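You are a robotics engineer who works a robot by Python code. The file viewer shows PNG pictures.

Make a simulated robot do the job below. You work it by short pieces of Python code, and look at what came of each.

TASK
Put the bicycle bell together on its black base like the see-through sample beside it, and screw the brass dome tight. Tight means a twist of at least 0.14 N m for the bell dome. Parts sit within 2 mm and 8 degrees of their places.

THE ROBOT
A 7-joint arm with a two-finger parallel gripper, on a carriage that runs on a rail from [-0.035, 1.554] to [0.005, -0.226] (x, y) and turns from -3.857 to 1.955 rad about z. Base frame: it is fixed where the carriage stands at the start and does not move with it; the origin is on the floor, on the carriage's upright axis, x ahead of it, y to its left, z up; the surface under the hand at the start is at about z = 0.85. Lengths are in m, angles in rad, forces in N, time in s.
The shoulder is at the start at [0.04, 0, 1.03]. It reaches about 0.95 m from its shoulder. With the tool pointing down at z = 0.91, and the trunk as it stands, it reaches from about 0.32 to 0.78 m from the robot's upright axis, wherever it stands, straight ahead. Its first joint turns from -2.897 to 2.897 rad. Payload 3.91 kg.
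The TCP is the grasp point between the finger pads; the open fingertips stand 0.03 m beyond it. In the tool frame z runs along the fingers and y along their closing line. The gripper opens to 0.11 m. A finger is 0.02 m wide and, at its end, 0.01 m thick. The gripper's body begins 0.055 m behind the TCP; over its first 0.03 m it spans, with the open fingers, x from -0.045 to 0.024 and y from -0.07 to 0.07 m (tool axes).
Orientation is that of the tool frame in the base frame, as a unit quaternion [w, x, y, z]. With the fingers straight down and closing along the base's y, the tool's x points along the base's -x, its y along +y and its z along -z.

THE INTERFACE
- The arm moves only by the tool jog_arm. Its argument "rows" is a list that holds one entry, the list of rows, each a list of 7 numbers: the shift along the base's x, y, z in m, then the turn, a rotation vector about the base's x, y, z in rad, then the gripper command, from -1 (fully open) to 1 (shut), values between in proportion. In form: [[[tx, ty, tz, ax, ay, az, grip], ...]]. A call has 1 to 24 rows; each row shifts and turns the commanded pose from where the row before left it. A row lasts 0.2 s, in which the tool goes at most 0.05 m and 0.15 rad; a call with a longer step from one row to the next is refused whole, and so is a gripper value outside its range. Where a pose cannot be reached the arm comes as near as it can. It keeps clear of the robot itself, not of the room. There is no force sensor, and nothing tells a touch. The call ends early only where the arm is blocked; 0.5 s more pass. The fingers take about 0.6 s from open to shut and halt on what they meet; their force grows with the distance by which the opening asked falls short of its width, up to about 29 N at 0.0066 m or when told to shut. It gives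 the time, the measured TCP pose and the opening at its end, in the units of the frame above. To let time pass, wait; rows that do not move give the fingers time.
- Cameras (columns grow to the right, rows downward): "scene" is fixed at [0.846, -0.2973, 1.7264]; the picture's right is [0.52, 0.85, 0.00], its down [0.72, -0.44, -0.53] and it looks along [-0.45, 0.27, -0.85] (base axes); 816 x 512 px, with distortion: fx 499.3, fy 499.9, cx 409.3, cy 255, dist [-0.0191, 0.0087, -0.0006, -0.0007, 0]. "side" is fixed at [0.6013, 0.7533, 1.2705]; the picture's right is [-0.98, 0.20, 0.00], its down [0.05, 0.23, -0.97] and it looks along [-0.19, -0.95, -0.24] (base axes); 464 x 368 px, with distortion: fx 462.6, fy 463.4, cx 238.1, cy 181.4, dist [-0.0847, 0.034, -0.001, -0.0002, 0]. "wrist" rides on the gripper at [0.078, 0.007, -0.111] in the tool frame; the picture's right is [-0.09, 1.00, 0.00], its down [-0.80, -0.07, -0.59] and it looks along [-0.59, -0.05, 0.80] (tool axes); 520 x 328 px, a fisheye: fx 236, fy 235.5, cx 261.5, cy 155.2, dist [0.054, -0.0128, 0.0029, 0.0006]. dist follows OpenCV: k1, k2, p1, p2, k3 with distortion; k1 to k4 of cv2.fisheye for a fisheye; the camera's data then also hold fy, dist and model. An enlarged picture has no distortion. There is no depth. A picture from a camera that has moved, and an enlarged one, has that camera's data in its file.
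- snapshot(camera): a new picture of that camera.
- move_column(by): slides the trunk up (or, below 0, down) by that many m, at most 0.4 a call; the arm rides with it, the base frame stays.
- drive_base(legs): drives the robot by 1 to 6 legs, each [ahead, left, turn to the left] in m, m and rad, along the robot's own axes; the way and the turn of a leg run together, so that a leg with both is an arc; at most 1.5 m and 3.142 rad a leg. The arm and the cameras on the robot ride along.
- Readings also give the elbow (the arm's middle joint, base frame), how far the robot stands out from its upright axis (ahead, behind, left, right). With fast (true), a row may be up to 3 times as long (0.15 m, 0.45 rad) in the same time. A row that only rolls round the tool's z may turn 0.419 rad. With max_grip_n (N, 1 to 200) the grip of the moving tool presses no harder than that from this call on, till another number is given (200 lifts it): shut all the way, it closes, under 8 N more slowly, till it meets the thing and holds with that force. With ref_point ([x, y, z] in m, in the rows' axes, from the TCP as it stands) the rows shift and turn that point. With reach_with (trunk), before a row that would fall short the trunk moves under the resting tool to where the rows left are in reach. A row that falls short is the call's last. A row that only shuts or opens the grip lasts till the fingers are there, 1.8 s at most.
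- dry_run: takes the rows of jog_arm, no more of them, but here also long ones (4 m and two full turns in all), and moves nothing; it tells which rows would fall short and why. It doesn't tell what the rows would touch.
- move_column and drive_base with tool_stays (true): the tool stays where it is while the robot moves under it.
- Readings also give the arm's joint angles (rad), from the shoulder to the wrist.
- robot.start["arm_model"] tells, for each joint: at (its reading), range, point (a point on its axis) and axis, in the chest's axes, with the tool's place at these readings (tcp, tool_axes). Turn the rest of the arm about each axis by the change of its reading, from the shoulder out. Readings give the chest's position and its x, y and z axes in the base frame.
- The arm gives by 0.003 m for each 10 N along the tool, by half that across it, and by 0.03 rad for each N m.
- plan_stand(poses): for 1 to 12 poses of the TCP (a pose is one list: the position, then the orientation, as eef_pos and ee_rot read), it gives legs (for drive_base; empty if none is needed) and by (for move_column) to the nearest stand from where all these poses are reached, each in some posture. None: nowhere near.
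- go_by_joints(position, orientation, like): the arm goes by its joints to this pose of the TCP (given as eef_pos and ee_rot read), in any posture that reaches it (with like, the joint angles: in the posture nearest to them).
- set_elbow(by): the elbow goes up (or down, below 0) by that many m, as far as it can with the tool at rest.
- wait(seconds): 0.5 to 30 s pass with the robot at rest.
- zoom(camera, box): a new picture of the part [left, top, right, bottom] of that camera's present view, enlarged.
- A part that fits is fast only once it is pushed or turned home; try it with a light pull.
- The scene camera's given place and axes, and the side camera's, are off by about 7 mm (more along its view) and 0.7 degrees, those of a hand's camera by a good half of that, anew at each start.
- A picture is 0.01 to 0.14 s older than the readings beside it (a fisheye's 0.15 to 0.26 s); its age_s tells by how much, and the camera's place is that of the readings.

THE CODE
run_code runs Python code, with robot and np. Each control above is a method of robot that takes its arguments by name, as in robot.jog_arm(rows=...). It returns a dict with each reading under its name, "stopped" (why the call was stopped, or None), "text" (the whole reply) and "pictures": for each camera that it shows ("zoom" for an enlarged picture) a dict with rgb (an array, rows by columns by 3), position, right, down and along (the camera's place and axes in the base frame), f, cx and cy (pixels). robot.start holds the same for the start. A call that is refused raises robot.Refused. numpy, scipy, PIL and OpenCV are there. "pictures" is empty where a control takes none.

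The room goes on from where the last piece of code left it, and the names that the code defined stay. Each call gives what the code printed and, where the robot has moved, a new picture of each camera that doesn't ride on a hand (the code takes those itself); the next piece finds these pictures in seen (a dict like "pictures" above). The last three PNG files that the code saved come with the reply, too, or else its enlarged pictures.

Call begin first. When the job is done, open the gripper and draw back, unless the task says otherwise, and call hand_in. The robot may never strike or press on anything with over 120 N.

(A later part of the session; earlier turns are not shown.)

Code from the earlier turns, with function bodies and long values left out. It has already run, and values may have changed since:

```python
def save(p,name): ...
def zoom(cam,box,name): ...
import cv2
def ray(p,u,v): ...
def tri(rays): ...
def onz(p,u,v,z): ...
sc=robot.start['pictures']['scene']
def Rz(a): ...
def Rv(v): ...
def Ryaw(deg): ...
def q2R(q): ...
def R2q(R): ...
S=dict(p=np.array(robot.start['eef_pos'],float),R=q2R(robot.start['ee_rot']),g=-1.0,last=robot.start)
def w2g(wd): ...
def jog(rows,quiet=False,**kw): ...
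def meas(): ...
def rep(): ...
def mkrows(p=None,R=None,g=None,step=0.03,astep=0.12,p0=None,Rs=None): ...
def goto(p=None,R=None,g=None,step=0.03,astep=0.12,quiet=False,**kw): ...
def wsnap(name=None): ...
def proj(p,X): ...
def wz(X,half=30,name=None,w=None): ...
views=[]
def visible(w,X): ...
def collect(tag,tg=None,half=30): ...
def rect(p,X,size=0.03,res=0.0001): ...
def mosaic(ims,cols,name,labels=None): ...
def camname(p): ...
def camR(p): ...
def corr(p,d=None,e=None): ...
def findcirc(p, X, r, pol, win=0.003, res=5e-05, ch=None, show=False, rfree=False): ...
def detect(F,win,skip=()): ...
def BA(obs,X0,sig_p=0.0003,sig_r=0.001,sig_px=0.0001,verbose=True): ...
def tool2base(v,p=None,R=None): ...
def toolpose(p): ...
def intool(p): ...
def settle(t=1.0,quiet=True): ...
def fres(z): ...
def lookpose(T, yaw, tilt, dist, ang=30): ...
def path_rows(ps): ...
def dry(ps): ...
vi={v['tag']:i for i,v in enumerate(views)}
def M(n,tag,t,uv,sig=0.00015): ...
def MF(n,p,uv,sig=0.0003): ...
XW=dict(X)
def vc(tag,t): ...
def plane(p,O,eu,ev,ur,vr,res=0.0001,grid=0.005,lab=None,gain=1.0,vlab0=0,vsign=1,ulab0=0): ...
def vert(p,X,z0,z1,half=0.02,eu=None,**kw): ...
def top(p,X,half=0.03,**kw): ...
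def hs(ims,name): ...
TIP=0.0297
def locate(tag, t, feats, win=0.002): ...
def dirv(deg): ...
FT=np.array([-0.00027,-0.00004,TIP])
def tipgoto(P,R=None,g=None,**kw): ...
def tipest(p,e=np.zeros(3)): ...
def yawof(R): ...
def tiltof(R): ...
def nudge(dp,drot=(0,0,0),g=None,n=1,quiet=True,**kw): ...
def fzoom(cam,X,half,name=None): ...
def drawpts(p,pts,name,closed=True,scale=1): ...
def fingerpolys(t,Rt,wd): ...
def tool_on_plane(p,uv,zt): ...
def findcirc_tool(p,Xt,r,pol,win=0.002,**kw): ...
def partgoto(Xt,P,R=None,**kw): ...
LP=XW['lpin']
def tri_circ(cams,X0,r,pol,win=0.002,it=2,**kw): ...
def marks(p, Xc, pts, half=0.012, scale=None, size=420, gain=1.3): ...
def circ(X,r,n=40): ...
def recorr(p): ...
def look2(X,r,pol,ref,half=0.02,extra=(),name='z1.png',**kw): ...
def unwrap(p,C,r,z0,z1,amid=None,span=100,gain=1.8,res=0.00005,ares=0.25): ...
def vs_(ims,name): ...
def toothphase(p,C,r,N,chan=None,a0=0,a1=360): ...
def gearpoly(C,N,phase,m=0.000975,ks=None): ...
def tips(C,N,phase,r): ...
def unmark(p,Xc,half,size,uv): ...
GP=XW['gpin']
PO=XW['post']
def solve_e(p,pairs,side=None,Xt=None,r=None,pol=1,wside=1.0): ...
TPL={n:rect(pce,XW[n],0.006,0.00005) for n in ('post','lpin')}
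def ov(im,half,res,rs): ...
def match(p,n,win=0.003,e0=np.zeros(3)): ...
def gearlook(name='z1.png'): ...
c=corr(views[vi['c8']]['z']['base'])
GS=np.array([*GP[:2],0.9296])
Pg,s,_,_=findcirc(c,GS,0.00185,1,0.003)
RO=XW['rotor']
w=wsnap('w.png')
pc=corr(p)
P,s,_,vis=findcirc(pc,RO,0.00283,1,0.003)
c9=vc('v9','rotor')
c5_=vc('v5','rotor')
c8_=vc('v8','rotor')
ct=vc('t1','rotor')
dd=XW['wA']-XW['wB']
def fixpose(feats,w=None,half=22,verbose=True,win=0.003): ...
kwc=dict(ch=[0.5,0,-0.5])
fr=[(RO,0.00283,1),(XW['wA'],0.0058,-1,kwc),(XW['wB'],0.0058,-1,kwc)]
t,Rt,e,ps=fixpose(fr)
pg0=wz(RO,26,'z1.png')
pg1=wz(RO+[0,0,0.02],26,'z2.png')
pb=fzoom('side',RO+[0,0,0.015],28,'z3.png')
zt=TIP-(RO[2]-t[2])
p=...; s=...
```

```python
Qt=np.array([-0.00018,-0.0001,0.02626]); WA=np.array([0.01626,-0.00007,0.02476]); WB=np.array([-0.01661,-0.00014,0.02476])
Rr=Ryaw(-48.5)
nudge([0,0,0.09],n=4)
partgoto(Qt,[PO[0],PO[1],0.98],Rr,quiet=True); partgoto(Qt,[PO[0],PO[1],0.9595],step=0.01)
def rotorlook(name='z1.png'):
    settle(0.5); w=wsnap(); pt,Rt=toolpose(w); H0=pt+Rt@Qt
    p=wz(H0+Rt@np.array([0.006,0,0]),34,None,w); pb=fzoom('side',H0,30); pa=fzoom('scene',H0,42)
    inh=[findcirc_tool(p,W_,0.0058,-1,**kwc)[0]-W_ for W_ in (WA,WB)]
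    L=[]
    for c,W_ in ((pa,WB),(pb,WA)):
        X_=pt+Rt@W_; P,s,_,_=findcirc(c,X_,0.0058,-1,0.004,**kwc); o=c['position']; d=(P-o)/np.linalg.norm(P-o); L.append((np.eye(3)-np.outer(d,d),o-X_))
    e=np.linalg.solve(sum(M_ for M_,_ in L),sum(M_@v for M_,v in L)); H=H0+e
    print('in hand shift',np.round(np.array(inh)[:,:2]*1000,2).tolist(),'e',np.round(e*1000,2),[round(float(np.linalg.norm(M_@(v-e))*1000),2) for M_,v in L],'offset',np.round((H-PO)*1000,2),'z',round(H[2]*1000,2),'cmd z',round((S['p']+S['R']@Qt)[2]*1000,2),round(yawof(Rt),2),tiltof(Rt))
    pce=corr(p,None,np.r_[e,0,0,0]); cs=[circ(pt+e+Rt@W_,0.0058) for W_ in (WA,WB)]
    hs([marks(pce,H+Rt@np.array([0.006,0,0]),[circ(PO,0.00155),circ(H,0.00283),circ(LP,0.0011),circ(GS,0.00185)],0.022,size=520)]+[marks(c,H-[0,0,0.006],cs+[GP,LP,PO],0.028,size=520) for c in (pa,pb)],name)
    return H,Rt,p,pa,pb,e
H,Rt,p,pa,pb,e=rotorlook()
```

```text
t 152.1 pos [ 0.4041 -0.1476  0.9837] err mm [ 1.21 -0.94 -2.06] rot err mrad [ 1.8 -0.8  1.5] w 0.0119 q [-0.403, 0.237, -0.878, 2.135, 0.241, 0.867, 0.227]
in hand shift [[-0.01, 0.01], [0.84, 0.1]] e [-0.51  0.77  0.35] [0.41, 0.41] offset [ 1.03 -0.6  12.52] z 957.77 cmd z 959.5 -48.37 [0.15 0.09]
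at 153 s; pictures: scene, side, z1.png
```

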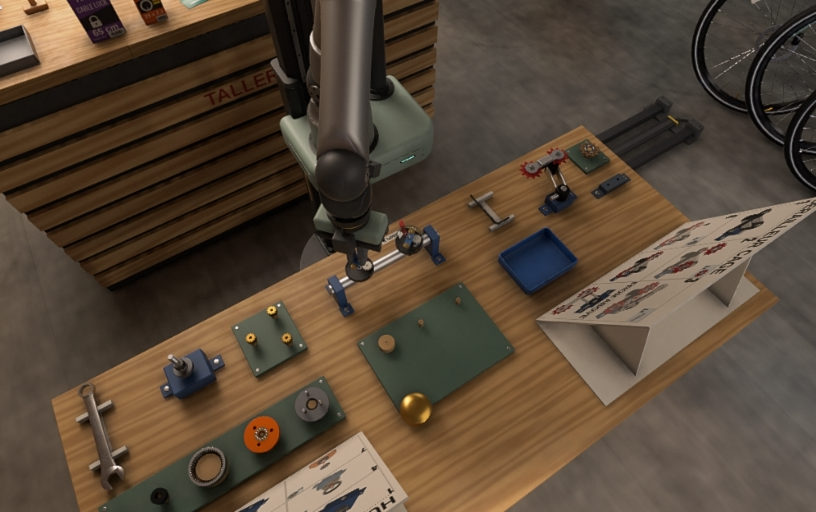

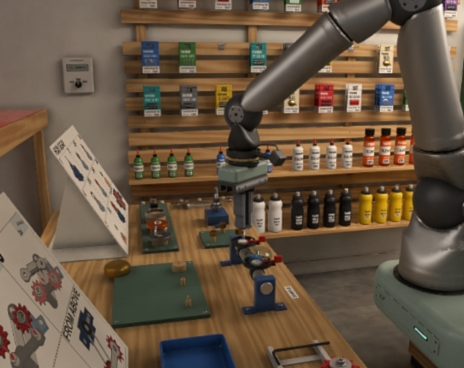

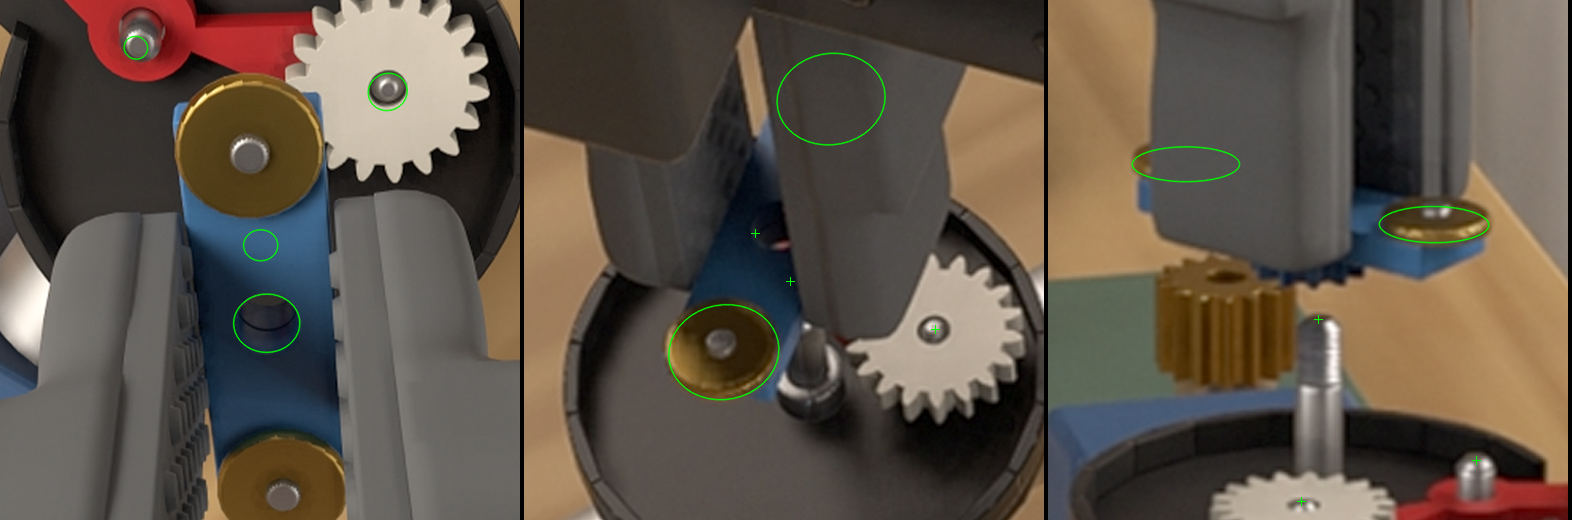

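```python
pce=corr(p,None,np.r_[e,0,0,0]); Xc=H+Rt@np.array([0.006,0,0])
uvL=unmark(pce,Xc,0.022,520,(136,47)); uvG=unmark(pce,Xc,0.022,520,(388,88))
uvB=unmark(pa,H-[0,0,0.006],0.028,520,(720-524,341)); uvA=unmark(pb,H-[0,0,0.006],0.028,520,(1436-1048,210))
RA=WA-[0,0,0.00095]; RB=WB-[0,0,0.00095]
def joint(p,pairs,fixed):
    pc=corr(p); pt,Rt=toolpose(p); L=[]
    for X_,uv in pairs:
        o,d=ray(pc,*uv); L.append((np.eye(3)-np.outer(d,d),X_-o))
    for c,Xt,uv in fixed:
        o,d=ray(c,*uv); L.append((np.eye(3)-np.outer(d,d),o-(pt+Rt@Xt)))
    e=np.linalg.solve(sum(M_ for M_,_ in L),sum(M_@v for M_,v in L))
    return e,[round(float(np.linalg.norm(M_@(v-e))*1000),2) for M_,v in L],pt+e,Rt
e,res_,pt,Rt=joint(p,[(LP,uvL),(GP,uvG)],[(pa,RB,uvB),(pb,RA,uvA)]); H=pt+Rt@Qt; print(e*1000,res_,(H-PO)*1000)
pce=corr(p,None,np.r_[e,0,0,0]); TPL['lpin']=rect(pce,LP,0.006,0.00005); TPL['gpin']=rect(pce,GP,0.006,0.00005)
TA=rect(pb,pt+Rt@RA,0.02,0.0001); TB=rect(pa,pt+Rt@RB,0.012,0.0001)
def tmatch(c,X_,T,res=0.0001,win=0.004):
    im=rect(c,X_,T.shape[0]*res+2*win,res); r=cv2.matchTemplate(im,T,cv2.TM_CCOEFF_NORMED); i,j=np.unravel_index(r.argmax(),r.shape); k=(r.shape[0]-1)/2
    return proj(c,X_+np.array([i-k,j-k,0])*res),round(float(r.max()),2)
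def rotorlook(name='z1.png',usew=('lpin','gpin')):
    settle(0.5); w=wsnap(); pt,Rt=toolpose(w); H0=pt+Rt@Qt
    p=wz(H0+Rt@np.array([0.004,0,0]),38,None,w); pb=fzoom('side',H0,30); pa=fzoom('scene',H0,42)
    inh=[findcirc_tool(p,W_,0.0058,-1,**kwc)[0]-W_ for W_ in (WA,WB)]
    ms=[match(p,n) for n in usew]; mA=tmatch(pb,pt+Rt@RA,TA[50:150,50:150],win=0.006); mB=tmatch(pa,pt+Rt@RB,TB[20:100,20:100])
    e,res_,pt,Rt=joint(p,[(XW[n],m[0]) for n,m in zip(usew,ms)],[(pa,RB,mB[0]),(pb,RA,mA[0])]); H=pt+Rt@Qt
    print('in hand shift',np.round(np.array(inh)[:,:2]*1000,2).tolist(),'scores',[round(m[1],2) for m in ms],mA[1],mB[1],'e',np.round(e*1000,2),res_,'offset',np.round((H-PO)*1000,2),'z',round(H[2]*1000,2),'cmd z',round((S['p']+S['R']@Qt)[2]*1000,2),round(yawof(Rt),2),tiltof(Rt))
    pce=corr(p,None,np.r_[e,0,0,0]); cs=[circ(pt+Rt@W_,0.0058) for W_ in (WA,WB)]
    hs([marks(pce,H+Rt@np.array([0.006,0,0]),[circ(PO,0.00155),circ(H,0.00283),circ(LP,0.0011),circ(GS,0.00185)],0.022,size=520)]+[marks(c,H-[0,0,0.006],cs+[GP,LP,PO],0.028,size=520) for c in (pa,pb)],name)
    return H,Rt,p,pa,pb,e
nudge(PO+[0,0,0.0103]-H,n=3)
H,Rt,p,pa,pb,e=rotorlook()
```

```text
[-0.6803  0.7747  1.0928] [0.18, 0.3, 0.16, 0.16] [ 0.856  -0.5908 13.2615]
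in hand shift [[-0.01, 0.03], [0.82, 0.12]] scores [0.96, 0.99] 0.98 0.98 e [-0.69  0.13 -0.17] [0.03, 0.06, 0.01, 0.1] offset [ 0.81  0.45 10.54] z 955.78 cmd z 956.54 -48.39 [0.14 0.06]
at 154 s; pictures: scene, side, z1.png
```

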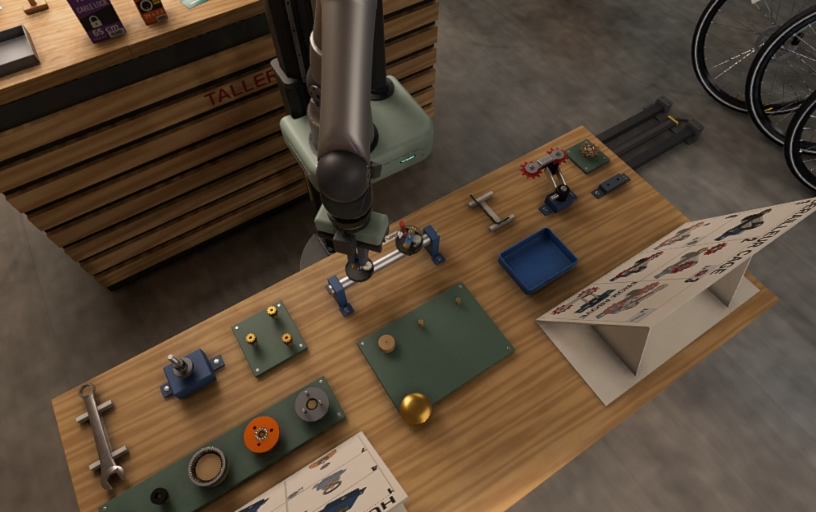

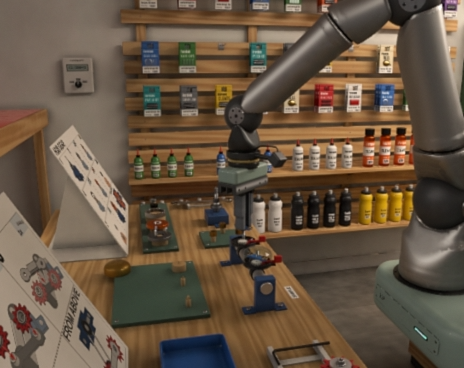

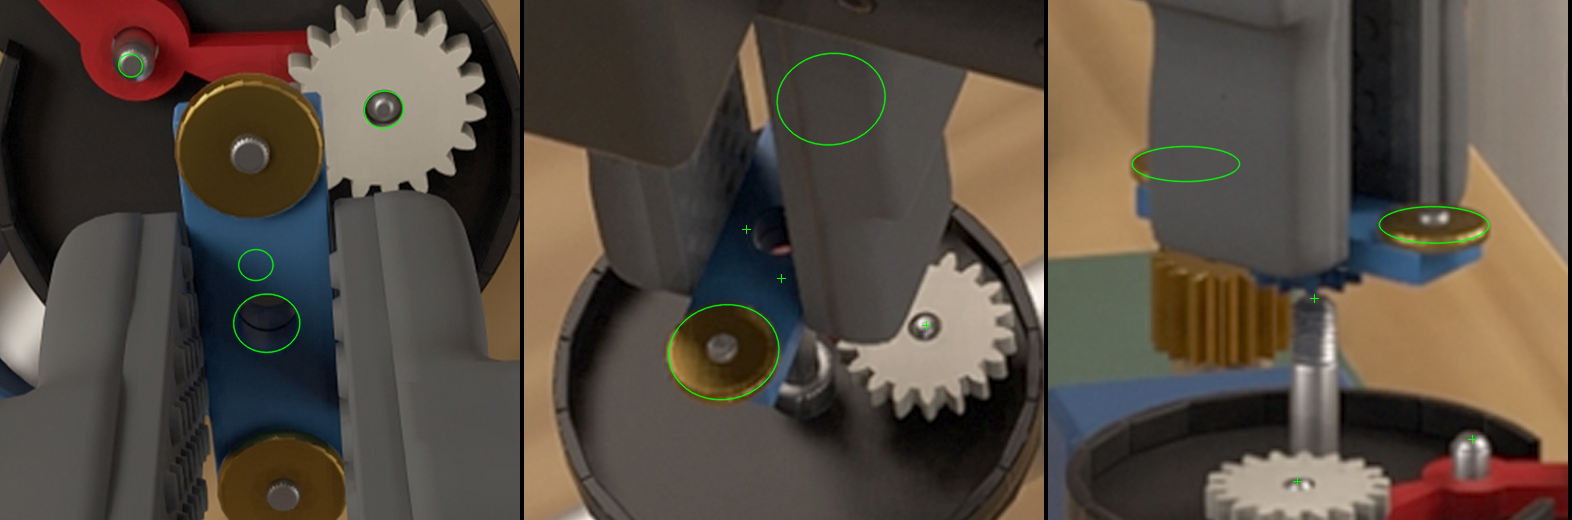

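```python
nudge([-0.0008,-0.0004,-0.0005],n=2)
H,Rt,p,pa,pb,e=rotorlook()
```

```text
in hand shift [[-0.01, 0.03], [0.82, 0.1]] scores [0.99, 0.99] 0.98 0.96 e [-0.51  1.41  0.26] [0.04, 0.03, 0.08, 0.1] offset [-0.72  0.12  9.61] z 954.86 cmd z 956.04 -48.39 [ 0.14 -0.08]
at 155 s; pictures: scene, side, z1.png
```

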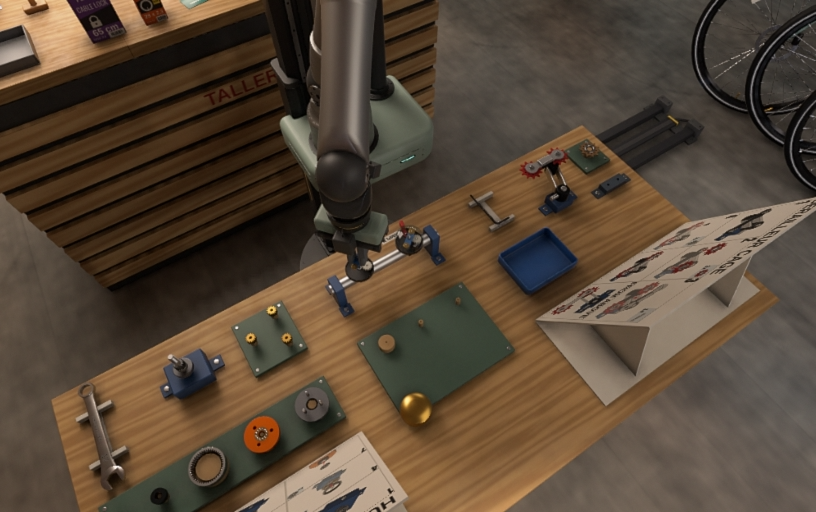

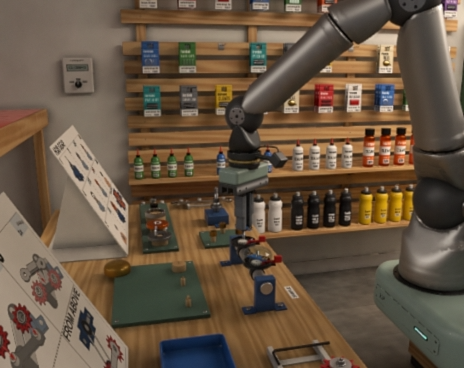

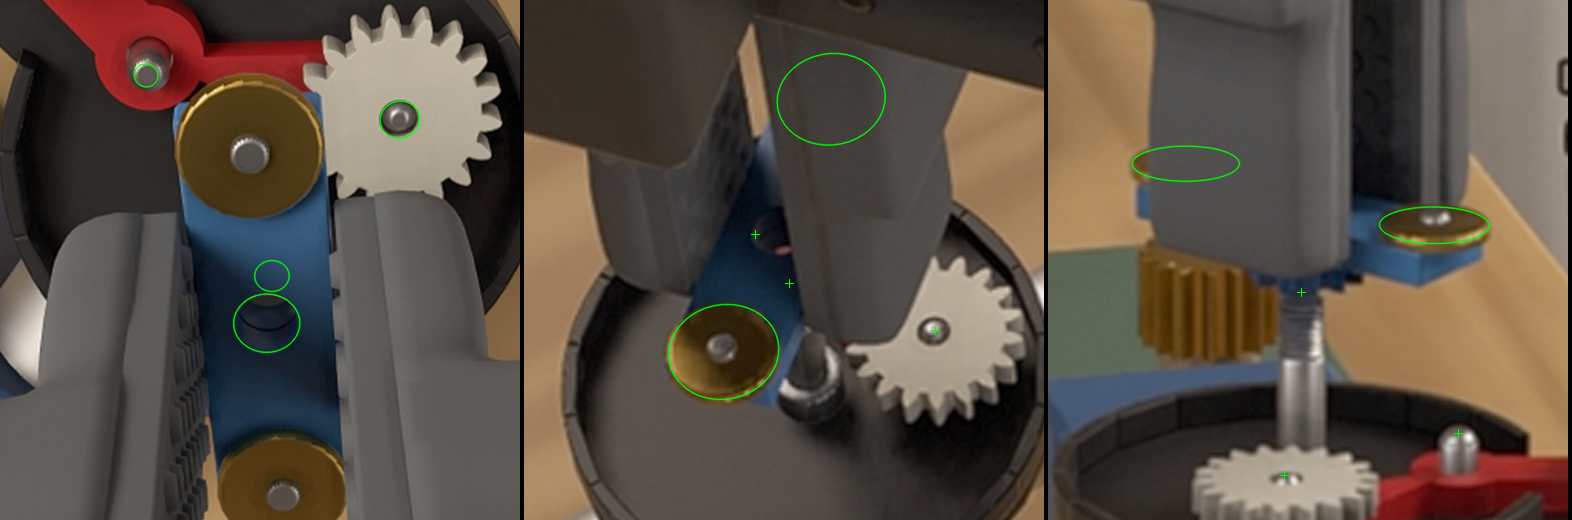

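```python
nudge([0.00035,-0.0001,-0.004],n=5)
H,Rt,p,pa,pb,e=rotorlook()
```

```text
in hand shift [[-0.01, 0.03], [0.81, 0.12]] scores [0.99, 0.99] 0.99 0.97 e [ 0.29 -0.02 -0.73] [0.04, 0.04, 0.04, 0.07] offset [ 0.22 -0.19  5.98] z 951.23 cmd z 952.04 -48.42 [ 0.05 -0.01]
at 157 s; pictures: scene, side, z1.png
```

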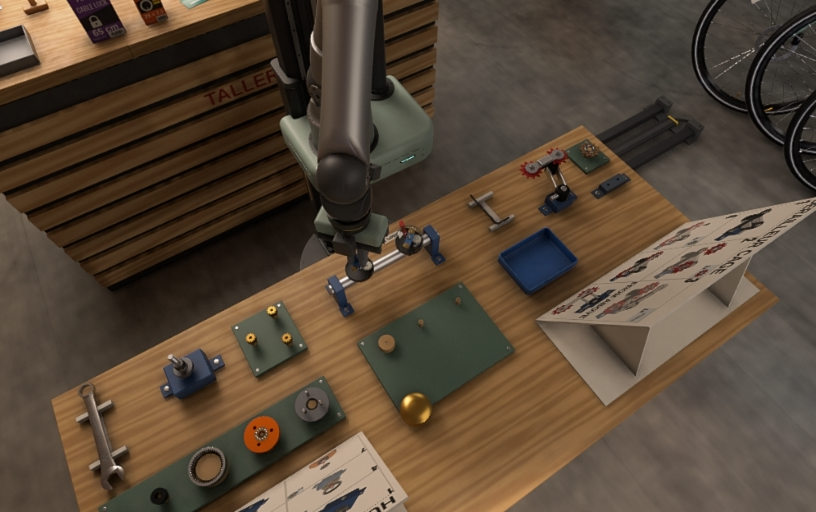

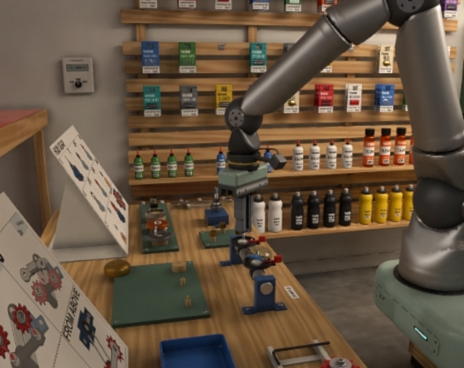

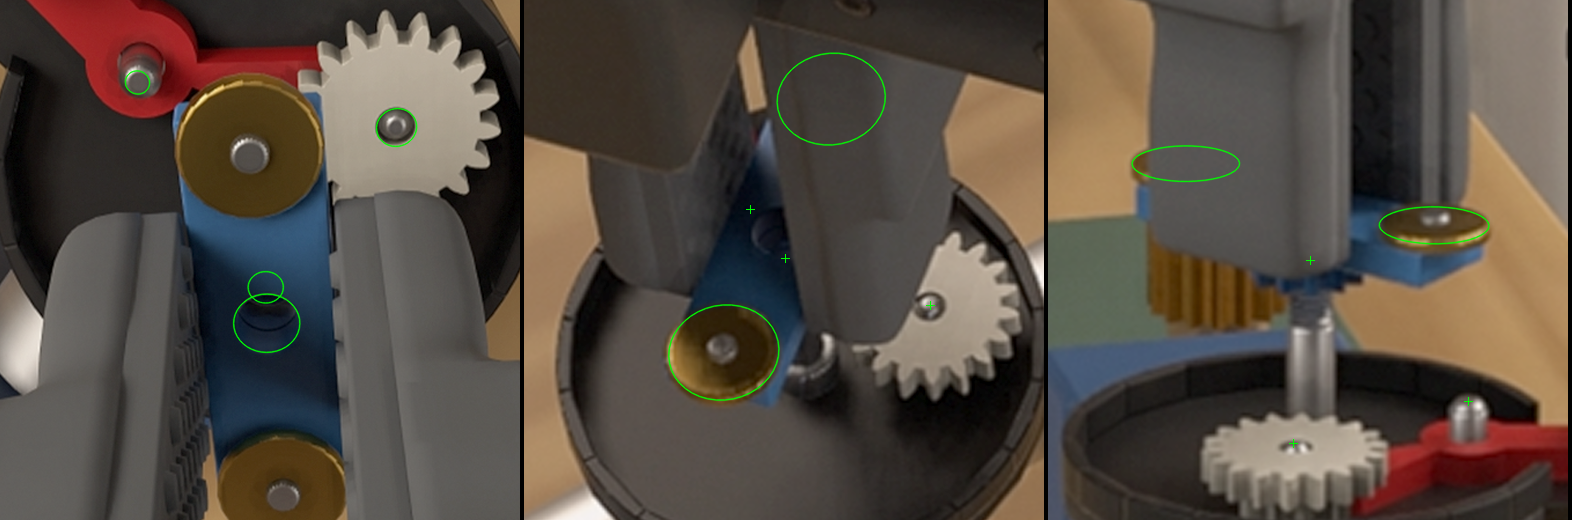

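```python
nudge([-0.0001,0.0001,-0.0122],n=10)
H,Rt,p,pa,pb,e=rotorlook(usew=('gpin',))
pce=corr(p,None,np.r_[e,0,0,0]); print('gear phase',toothphase(pce,GS,0.0091,18,a0=30,a1=170))
```

```text
in hand shift [[-0.0, 0.05], [0.83, 0.09]] scores [0.62] 0.98 0.97 e [ 0.31  0.03 -1.28] [0.05, 0.02, 0.04] offset [-0.07  0.05 -5.7 ] z 939.55 cmd z 939.84 -48.44 [0.14 0.07]
gear phase (np.float64(15.293939625698446), np.float64(33.18839693309911))
at 160 s; pictures: scene, side, z1.png
```

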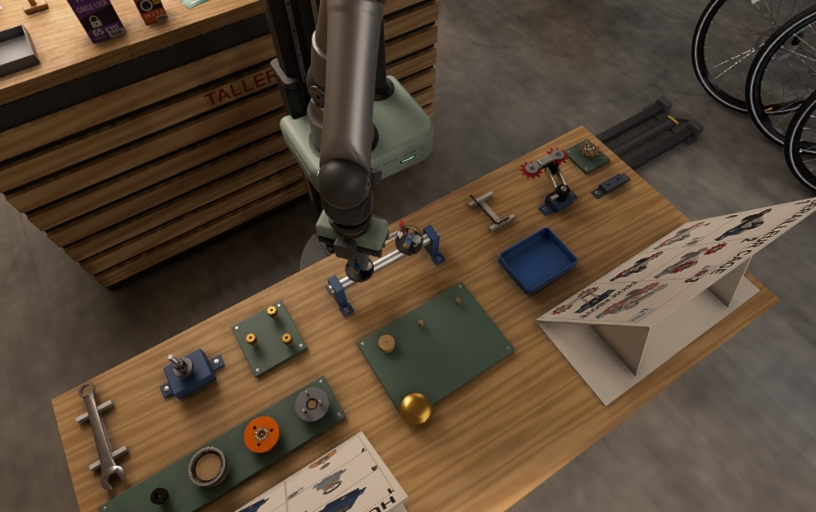

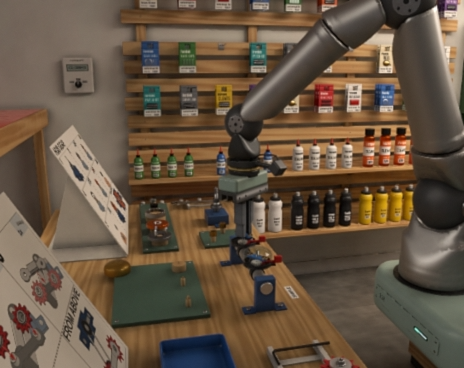

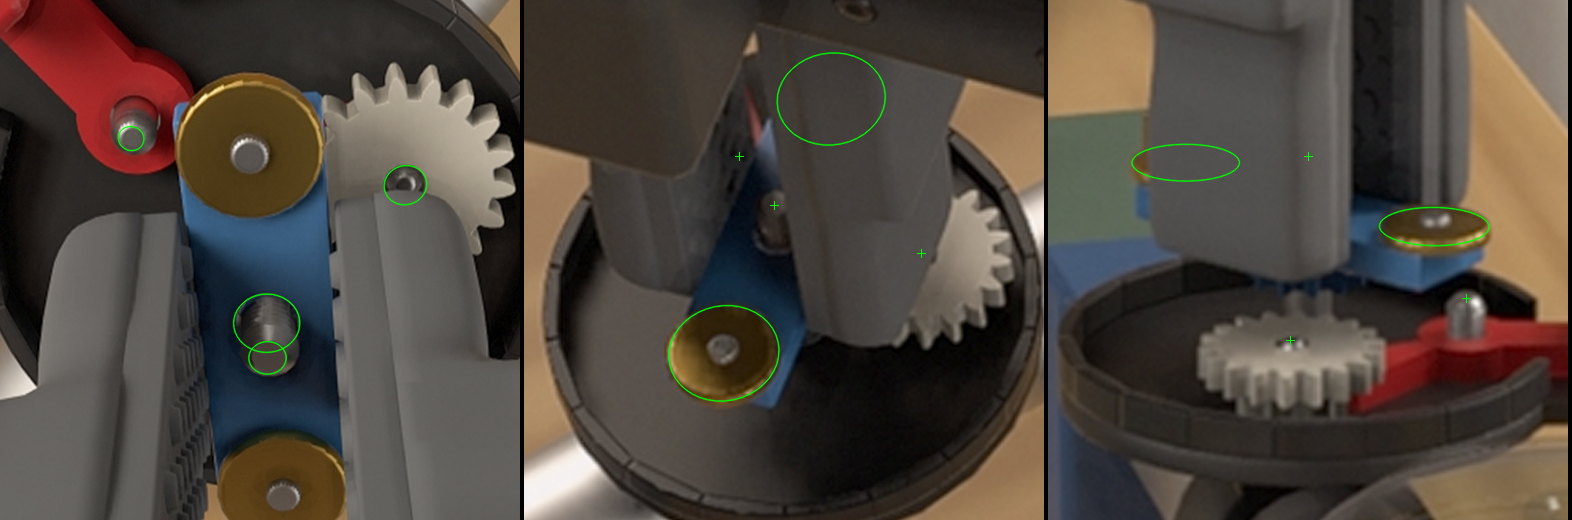

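```python
nudge([0,0,-0.003],n=4)
H,Rt,p,pa,pb,e=rotorlook(usew=('lpin',))
```

```text
in hand shift [[-0.0, 0.05], [0.8, 0.06]] scores [0.94] 0.99 0.97 e [-0.6   0.63 -1.01] [0.08, 0.05, 0.06] offset [ 0.14 -0.06 -9.37] z 935.88 cmd z 936.84 -48.42 [0.13 0.02]
at 162 s; pictures: scene, side, z1.png
```

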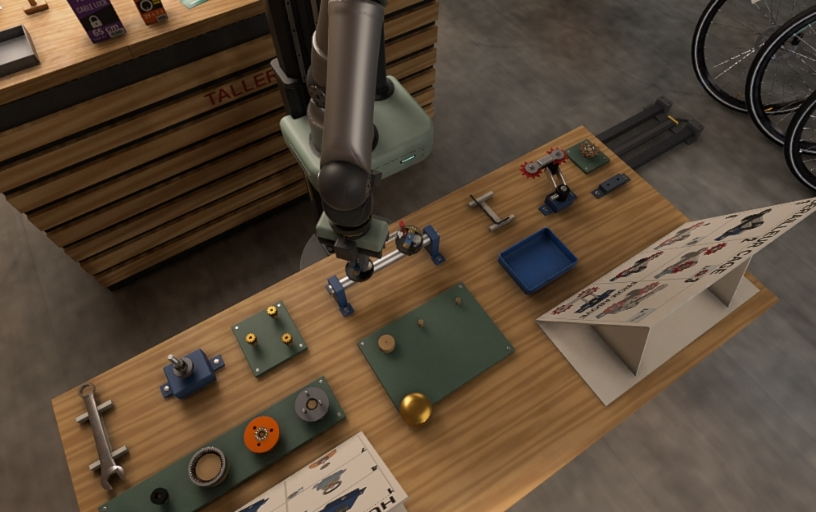

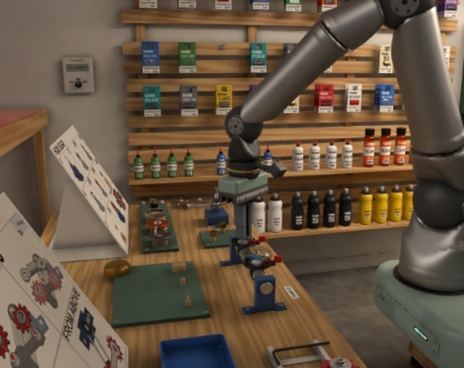

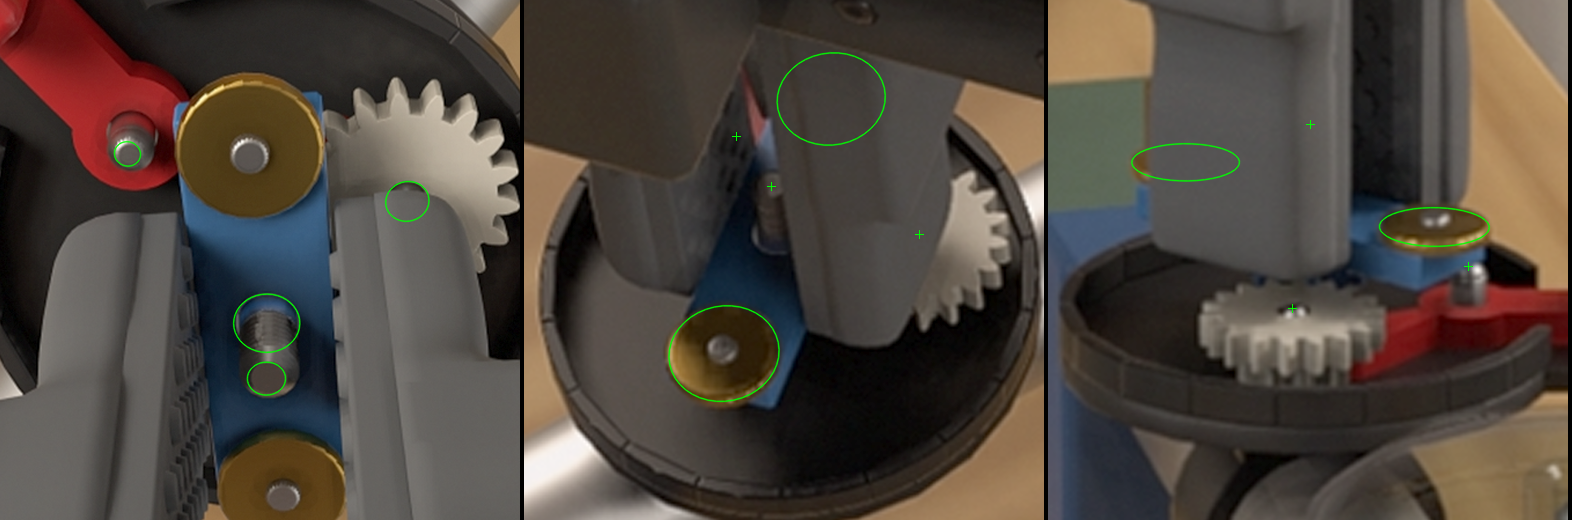

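```python
nudge([0,0,-0.0014],n=3)
H,Rt,p,pa,pb,e=rotorlook(usew=('lpin',))
jog([[0,0,0,0,0,0,w2g(0.020)]]*3); nudge([0,0,0.016],n=4); nudge([0,0,0.03],n=2)
goto([0.445,-0.146,1.0],Ryaw(0),g=-1); settle(0.5)
c9=collect('c9',dict(base=[0.398,-0.144,0.925]),half=42); vi['c9']=len(views)-1
hs([top(corr(c9['z']['base']),[*PO[:2],0.9343],0.03,gain=1.3),top(vc('c1','samp'),[*XW['spost'][:2],0.9343],0.03,gain=1.3)],'z2.png')
goto([0.50,-0.15,1.0],quiet=True); settle(0.5)
pb=fzoom('side',PO+[0,0.05,-0.02],30)
hs([vert(pb,PO,0.905,0.955,0.05,eu=[-0.977,0.215,0]),vert(pb,XW['spost'],0.905,0.955,0.05,eu=[-0.969,0.246,0])],'z3.png')
```

```text
in hand shift [[-0.0, 0.06], [0.8, 0.04]] scores [0.93] 0.98 0.96 e [-0.22  0.76 -1.22] [0.05, 0.05, 0.05] offset [  0.12  -0.05 -10.4 ] z 934.85 cmd z 935.44 -48.46 [ 0.19 -0.01]
t 163.8 pos [ 0.4033 -0.1471  0.9604] err mm [ 1.81 -0.63 -1.3 ] rot err mrad [ 1.8 -0.8  1.5] w 0.0206 q [-0.396, 0.291, -0.881, 2.164, 0.312, 0.813, 0.162]
t 167.9 pos [ 0.447  -0.145   0.9984] err mm [ 2.   1.  -1.6] rot err mrad [2. 2. 2.] w 0.1101 q [-0.265, 0.29, -0.705, 1.99, 0.23, 0.944, -0.559]
c9 ['base']
at 170 s; pictures: scene, side, z1.png, z2.png
```

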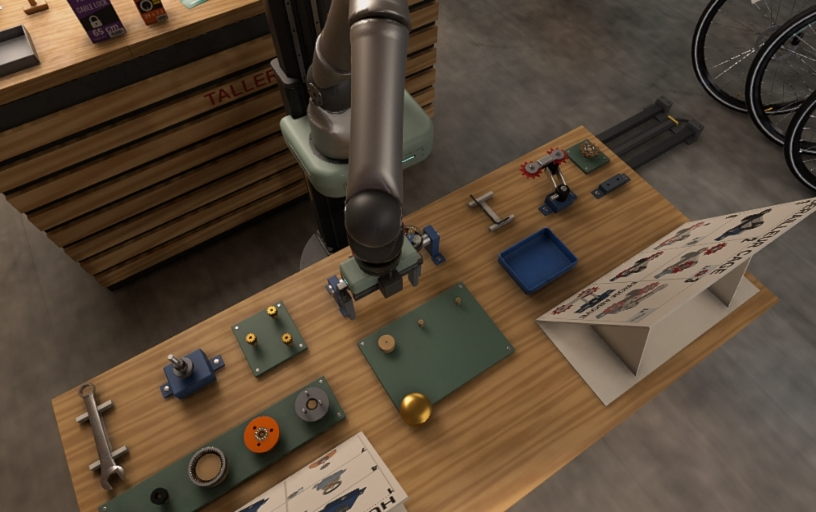

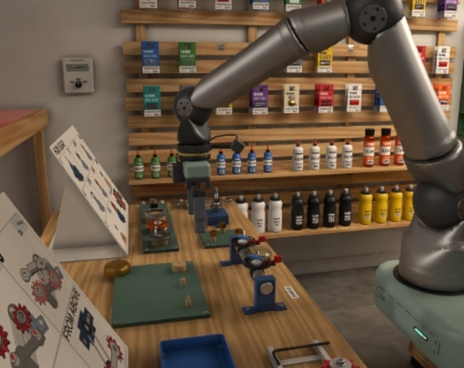

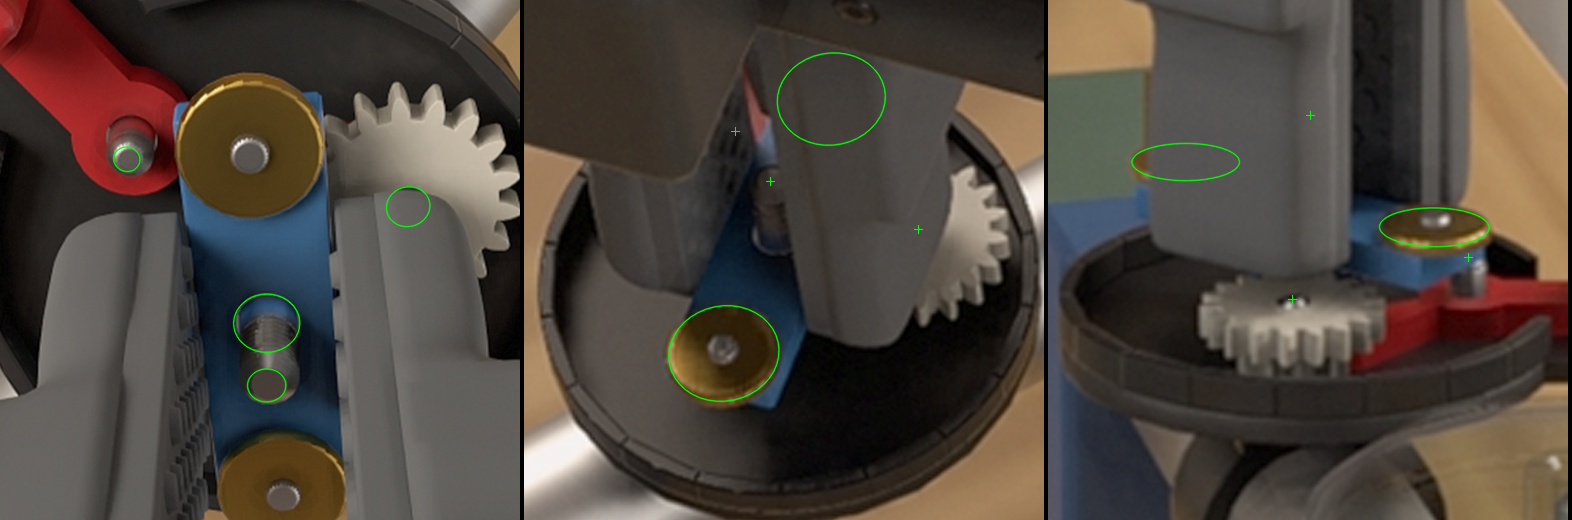

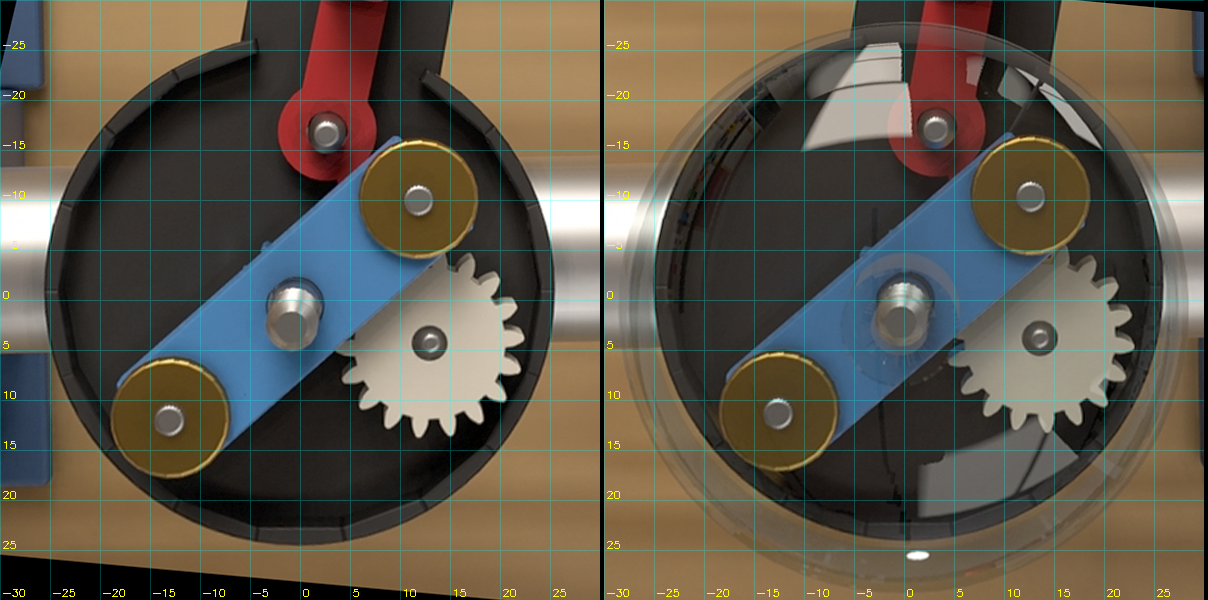

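```python
vs_([vert(pb,PO,0.910,0.955,0.05,eu=[-0.977,0.215,0]),vert(pb,XW['spost'],0.910,0.955,0.05,eu=[-0.969,0.246,0])],'z3.png')
DM=np.array([0.666,-0.184,0.872])
goto([0.62,-0.17,0.99],quiet=True); goto([0.635,-0.18,0.965]); settle(0.5)
d0=wz(DM,42,'z1.png'); ds=fzoom('side',DM,30); dc=fzoom('scene',DM,42)
hs([marks(c,DM,[],0.045,size=600) for c in (dc,ds)],'z2.png')
```

```text
t 171.9 pos [ 0.6353 -0.1809  0.9639] err mm [ 0.3 -0.9 -1.1] rot err mrad [-0.  4. -0.] w 0.1101 q [-0.049, 0.81, -0.599, 1.276, 0.454, 1.196, -0.571]
at 172 s; pictures: scene, side, z3.png, z1.png, z2.png
```

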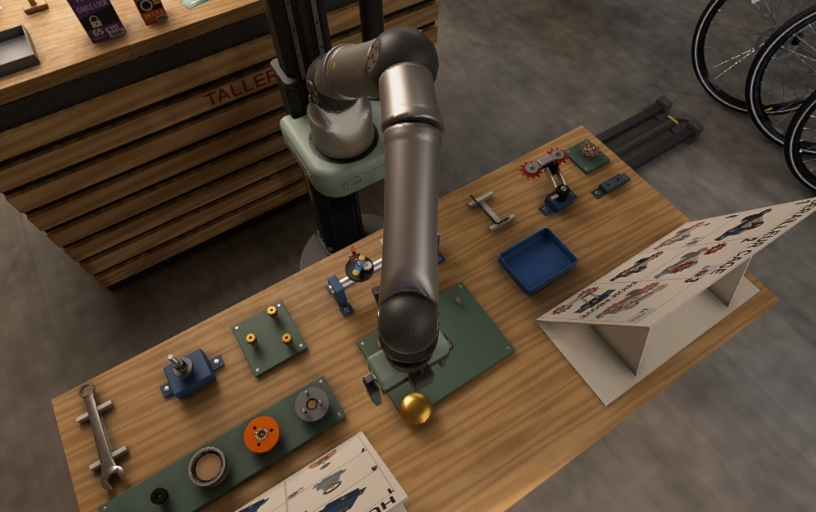

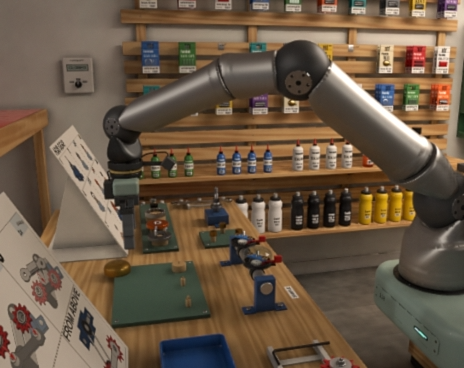

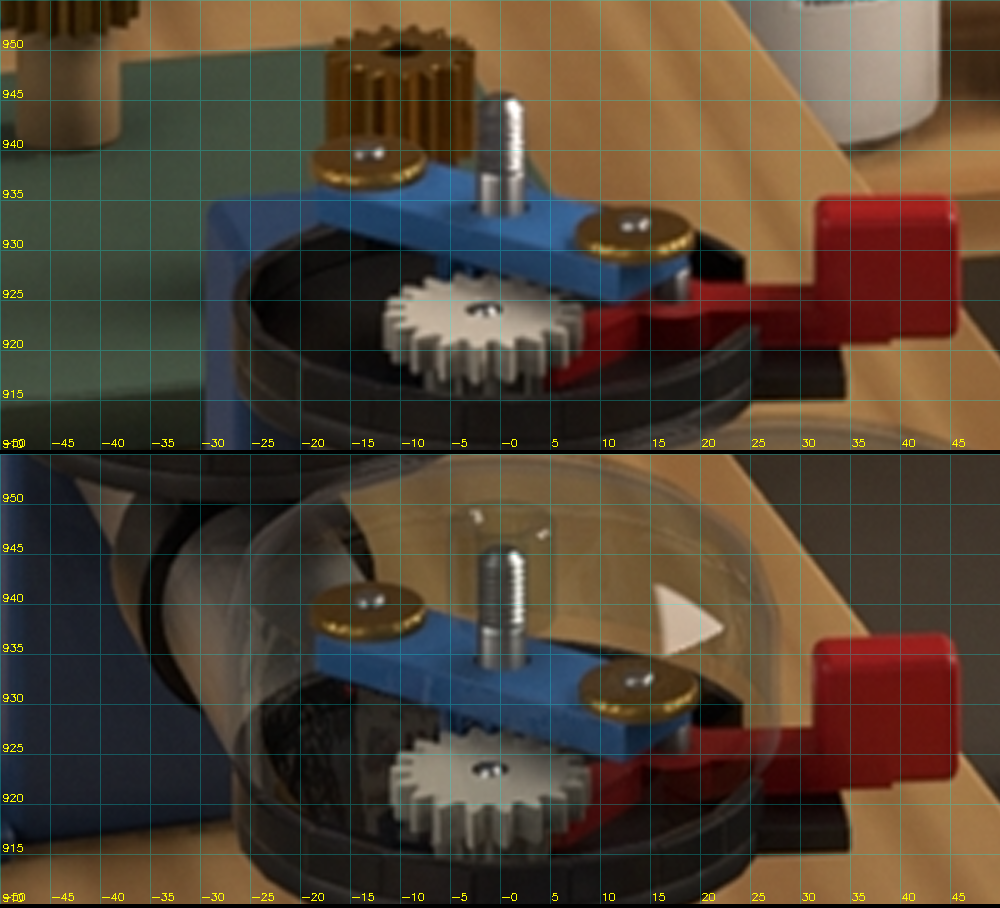

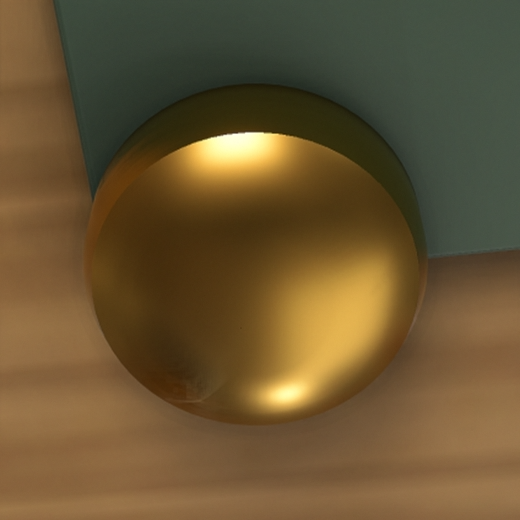

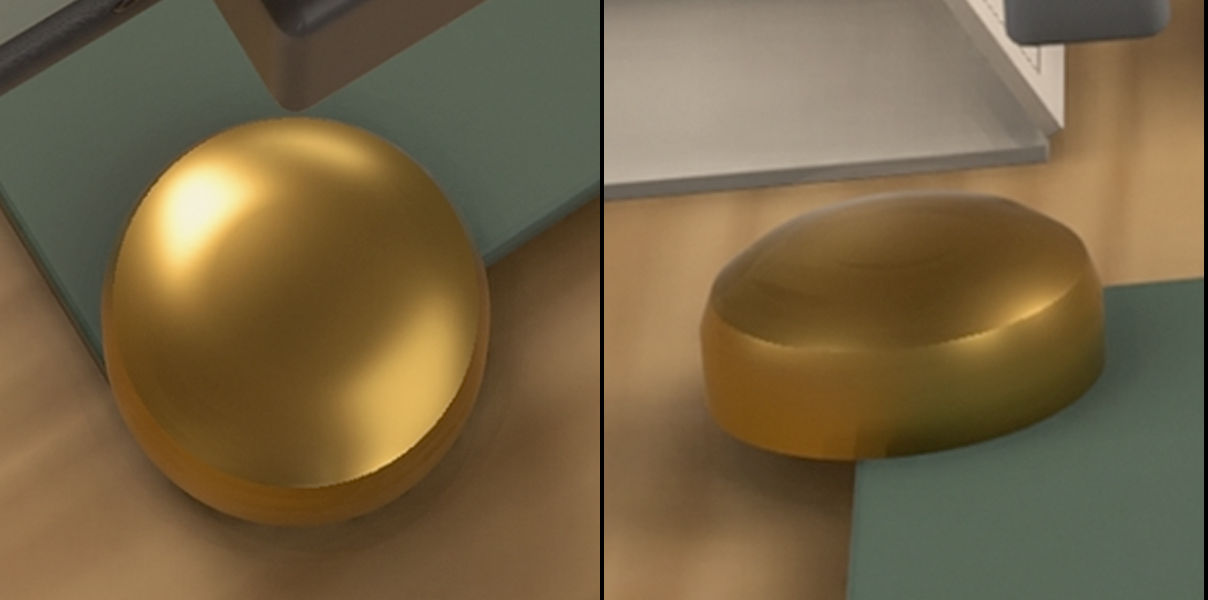

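```python
dviews=[corr(d0)]
goto([0.635,-0.15,0.965],Ryaw(-45)); settle(0.5); d1=wz(DM,42,'z1.png'); dviews.append(corr(d1))
goto([0.665,-0.125,0.965],Ryaw(-90)); settle(0.5); d2=wz(DM,42,'z2.png'); dviews.append(corr(d2)); w=wsnap('w.png')
goto([0.56,-0.14,0.98],Ryaw(-30)); settle(0.5); dc=fzoom('scene',DM,42); ds=fzoom('side',DM,30)
d3=corr(wz(DM,30)); d7=None
print('sign2 corner',tri([ray(dc,*unmark(dc,DM,0.045,600,(300,300))),ray(ds,*unmark(ds,DM,0.045,600,(300,300)))]))
scc=corr(sc); 
for uv in ((362,432),(408,497)): print(onz(scc,*uv,0.853))
print(onz(ds,*unmark(ds,DM,0.045,600,(1062-604,130)),0.855))
```

```text
t 174.2 pos [ 0.6363 -0.1515  0.9634] err mm [ 1.3 -1.5 -1.6] rot err mrad [0.8 1.8 1.4] w 0.1101 q [-0.18, 0.827, -0.74, 1.319, 0.562, 1.206, 0.187]
t 176.5 pos [ 0.6652 -0.1237  0.9628] err mm [ 0.2  1.3 -2.2] rot err mrad [ 2.8  2.8 -2.8] w 0.1101 q [-0.251, 0.939, -0.88, 1.196, 0.702, 1.309, 0.986]
t 179.1 pos [ 0.56   -0.1398  0.978 ] err mm [ 0.   0.2 -2. ] rot err mrad [2.5 1.4 3.6] w 0.1101 q [-0.258, 0.611, -0.74, 1.635, 0.457, 1.079, -0.094]
sign2 corner (array([ 0.666, -0.184,  0.872]), [0.0, 0.0])
[ 0.6476 -0.2809  0.853 ]
[ 0.7731 -0.2659  0.853 ]
[ 0.6474 -0.2845  0.855 ]
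at 180 s; pictures: scene, side, z1.png, z2.png, w.png
```

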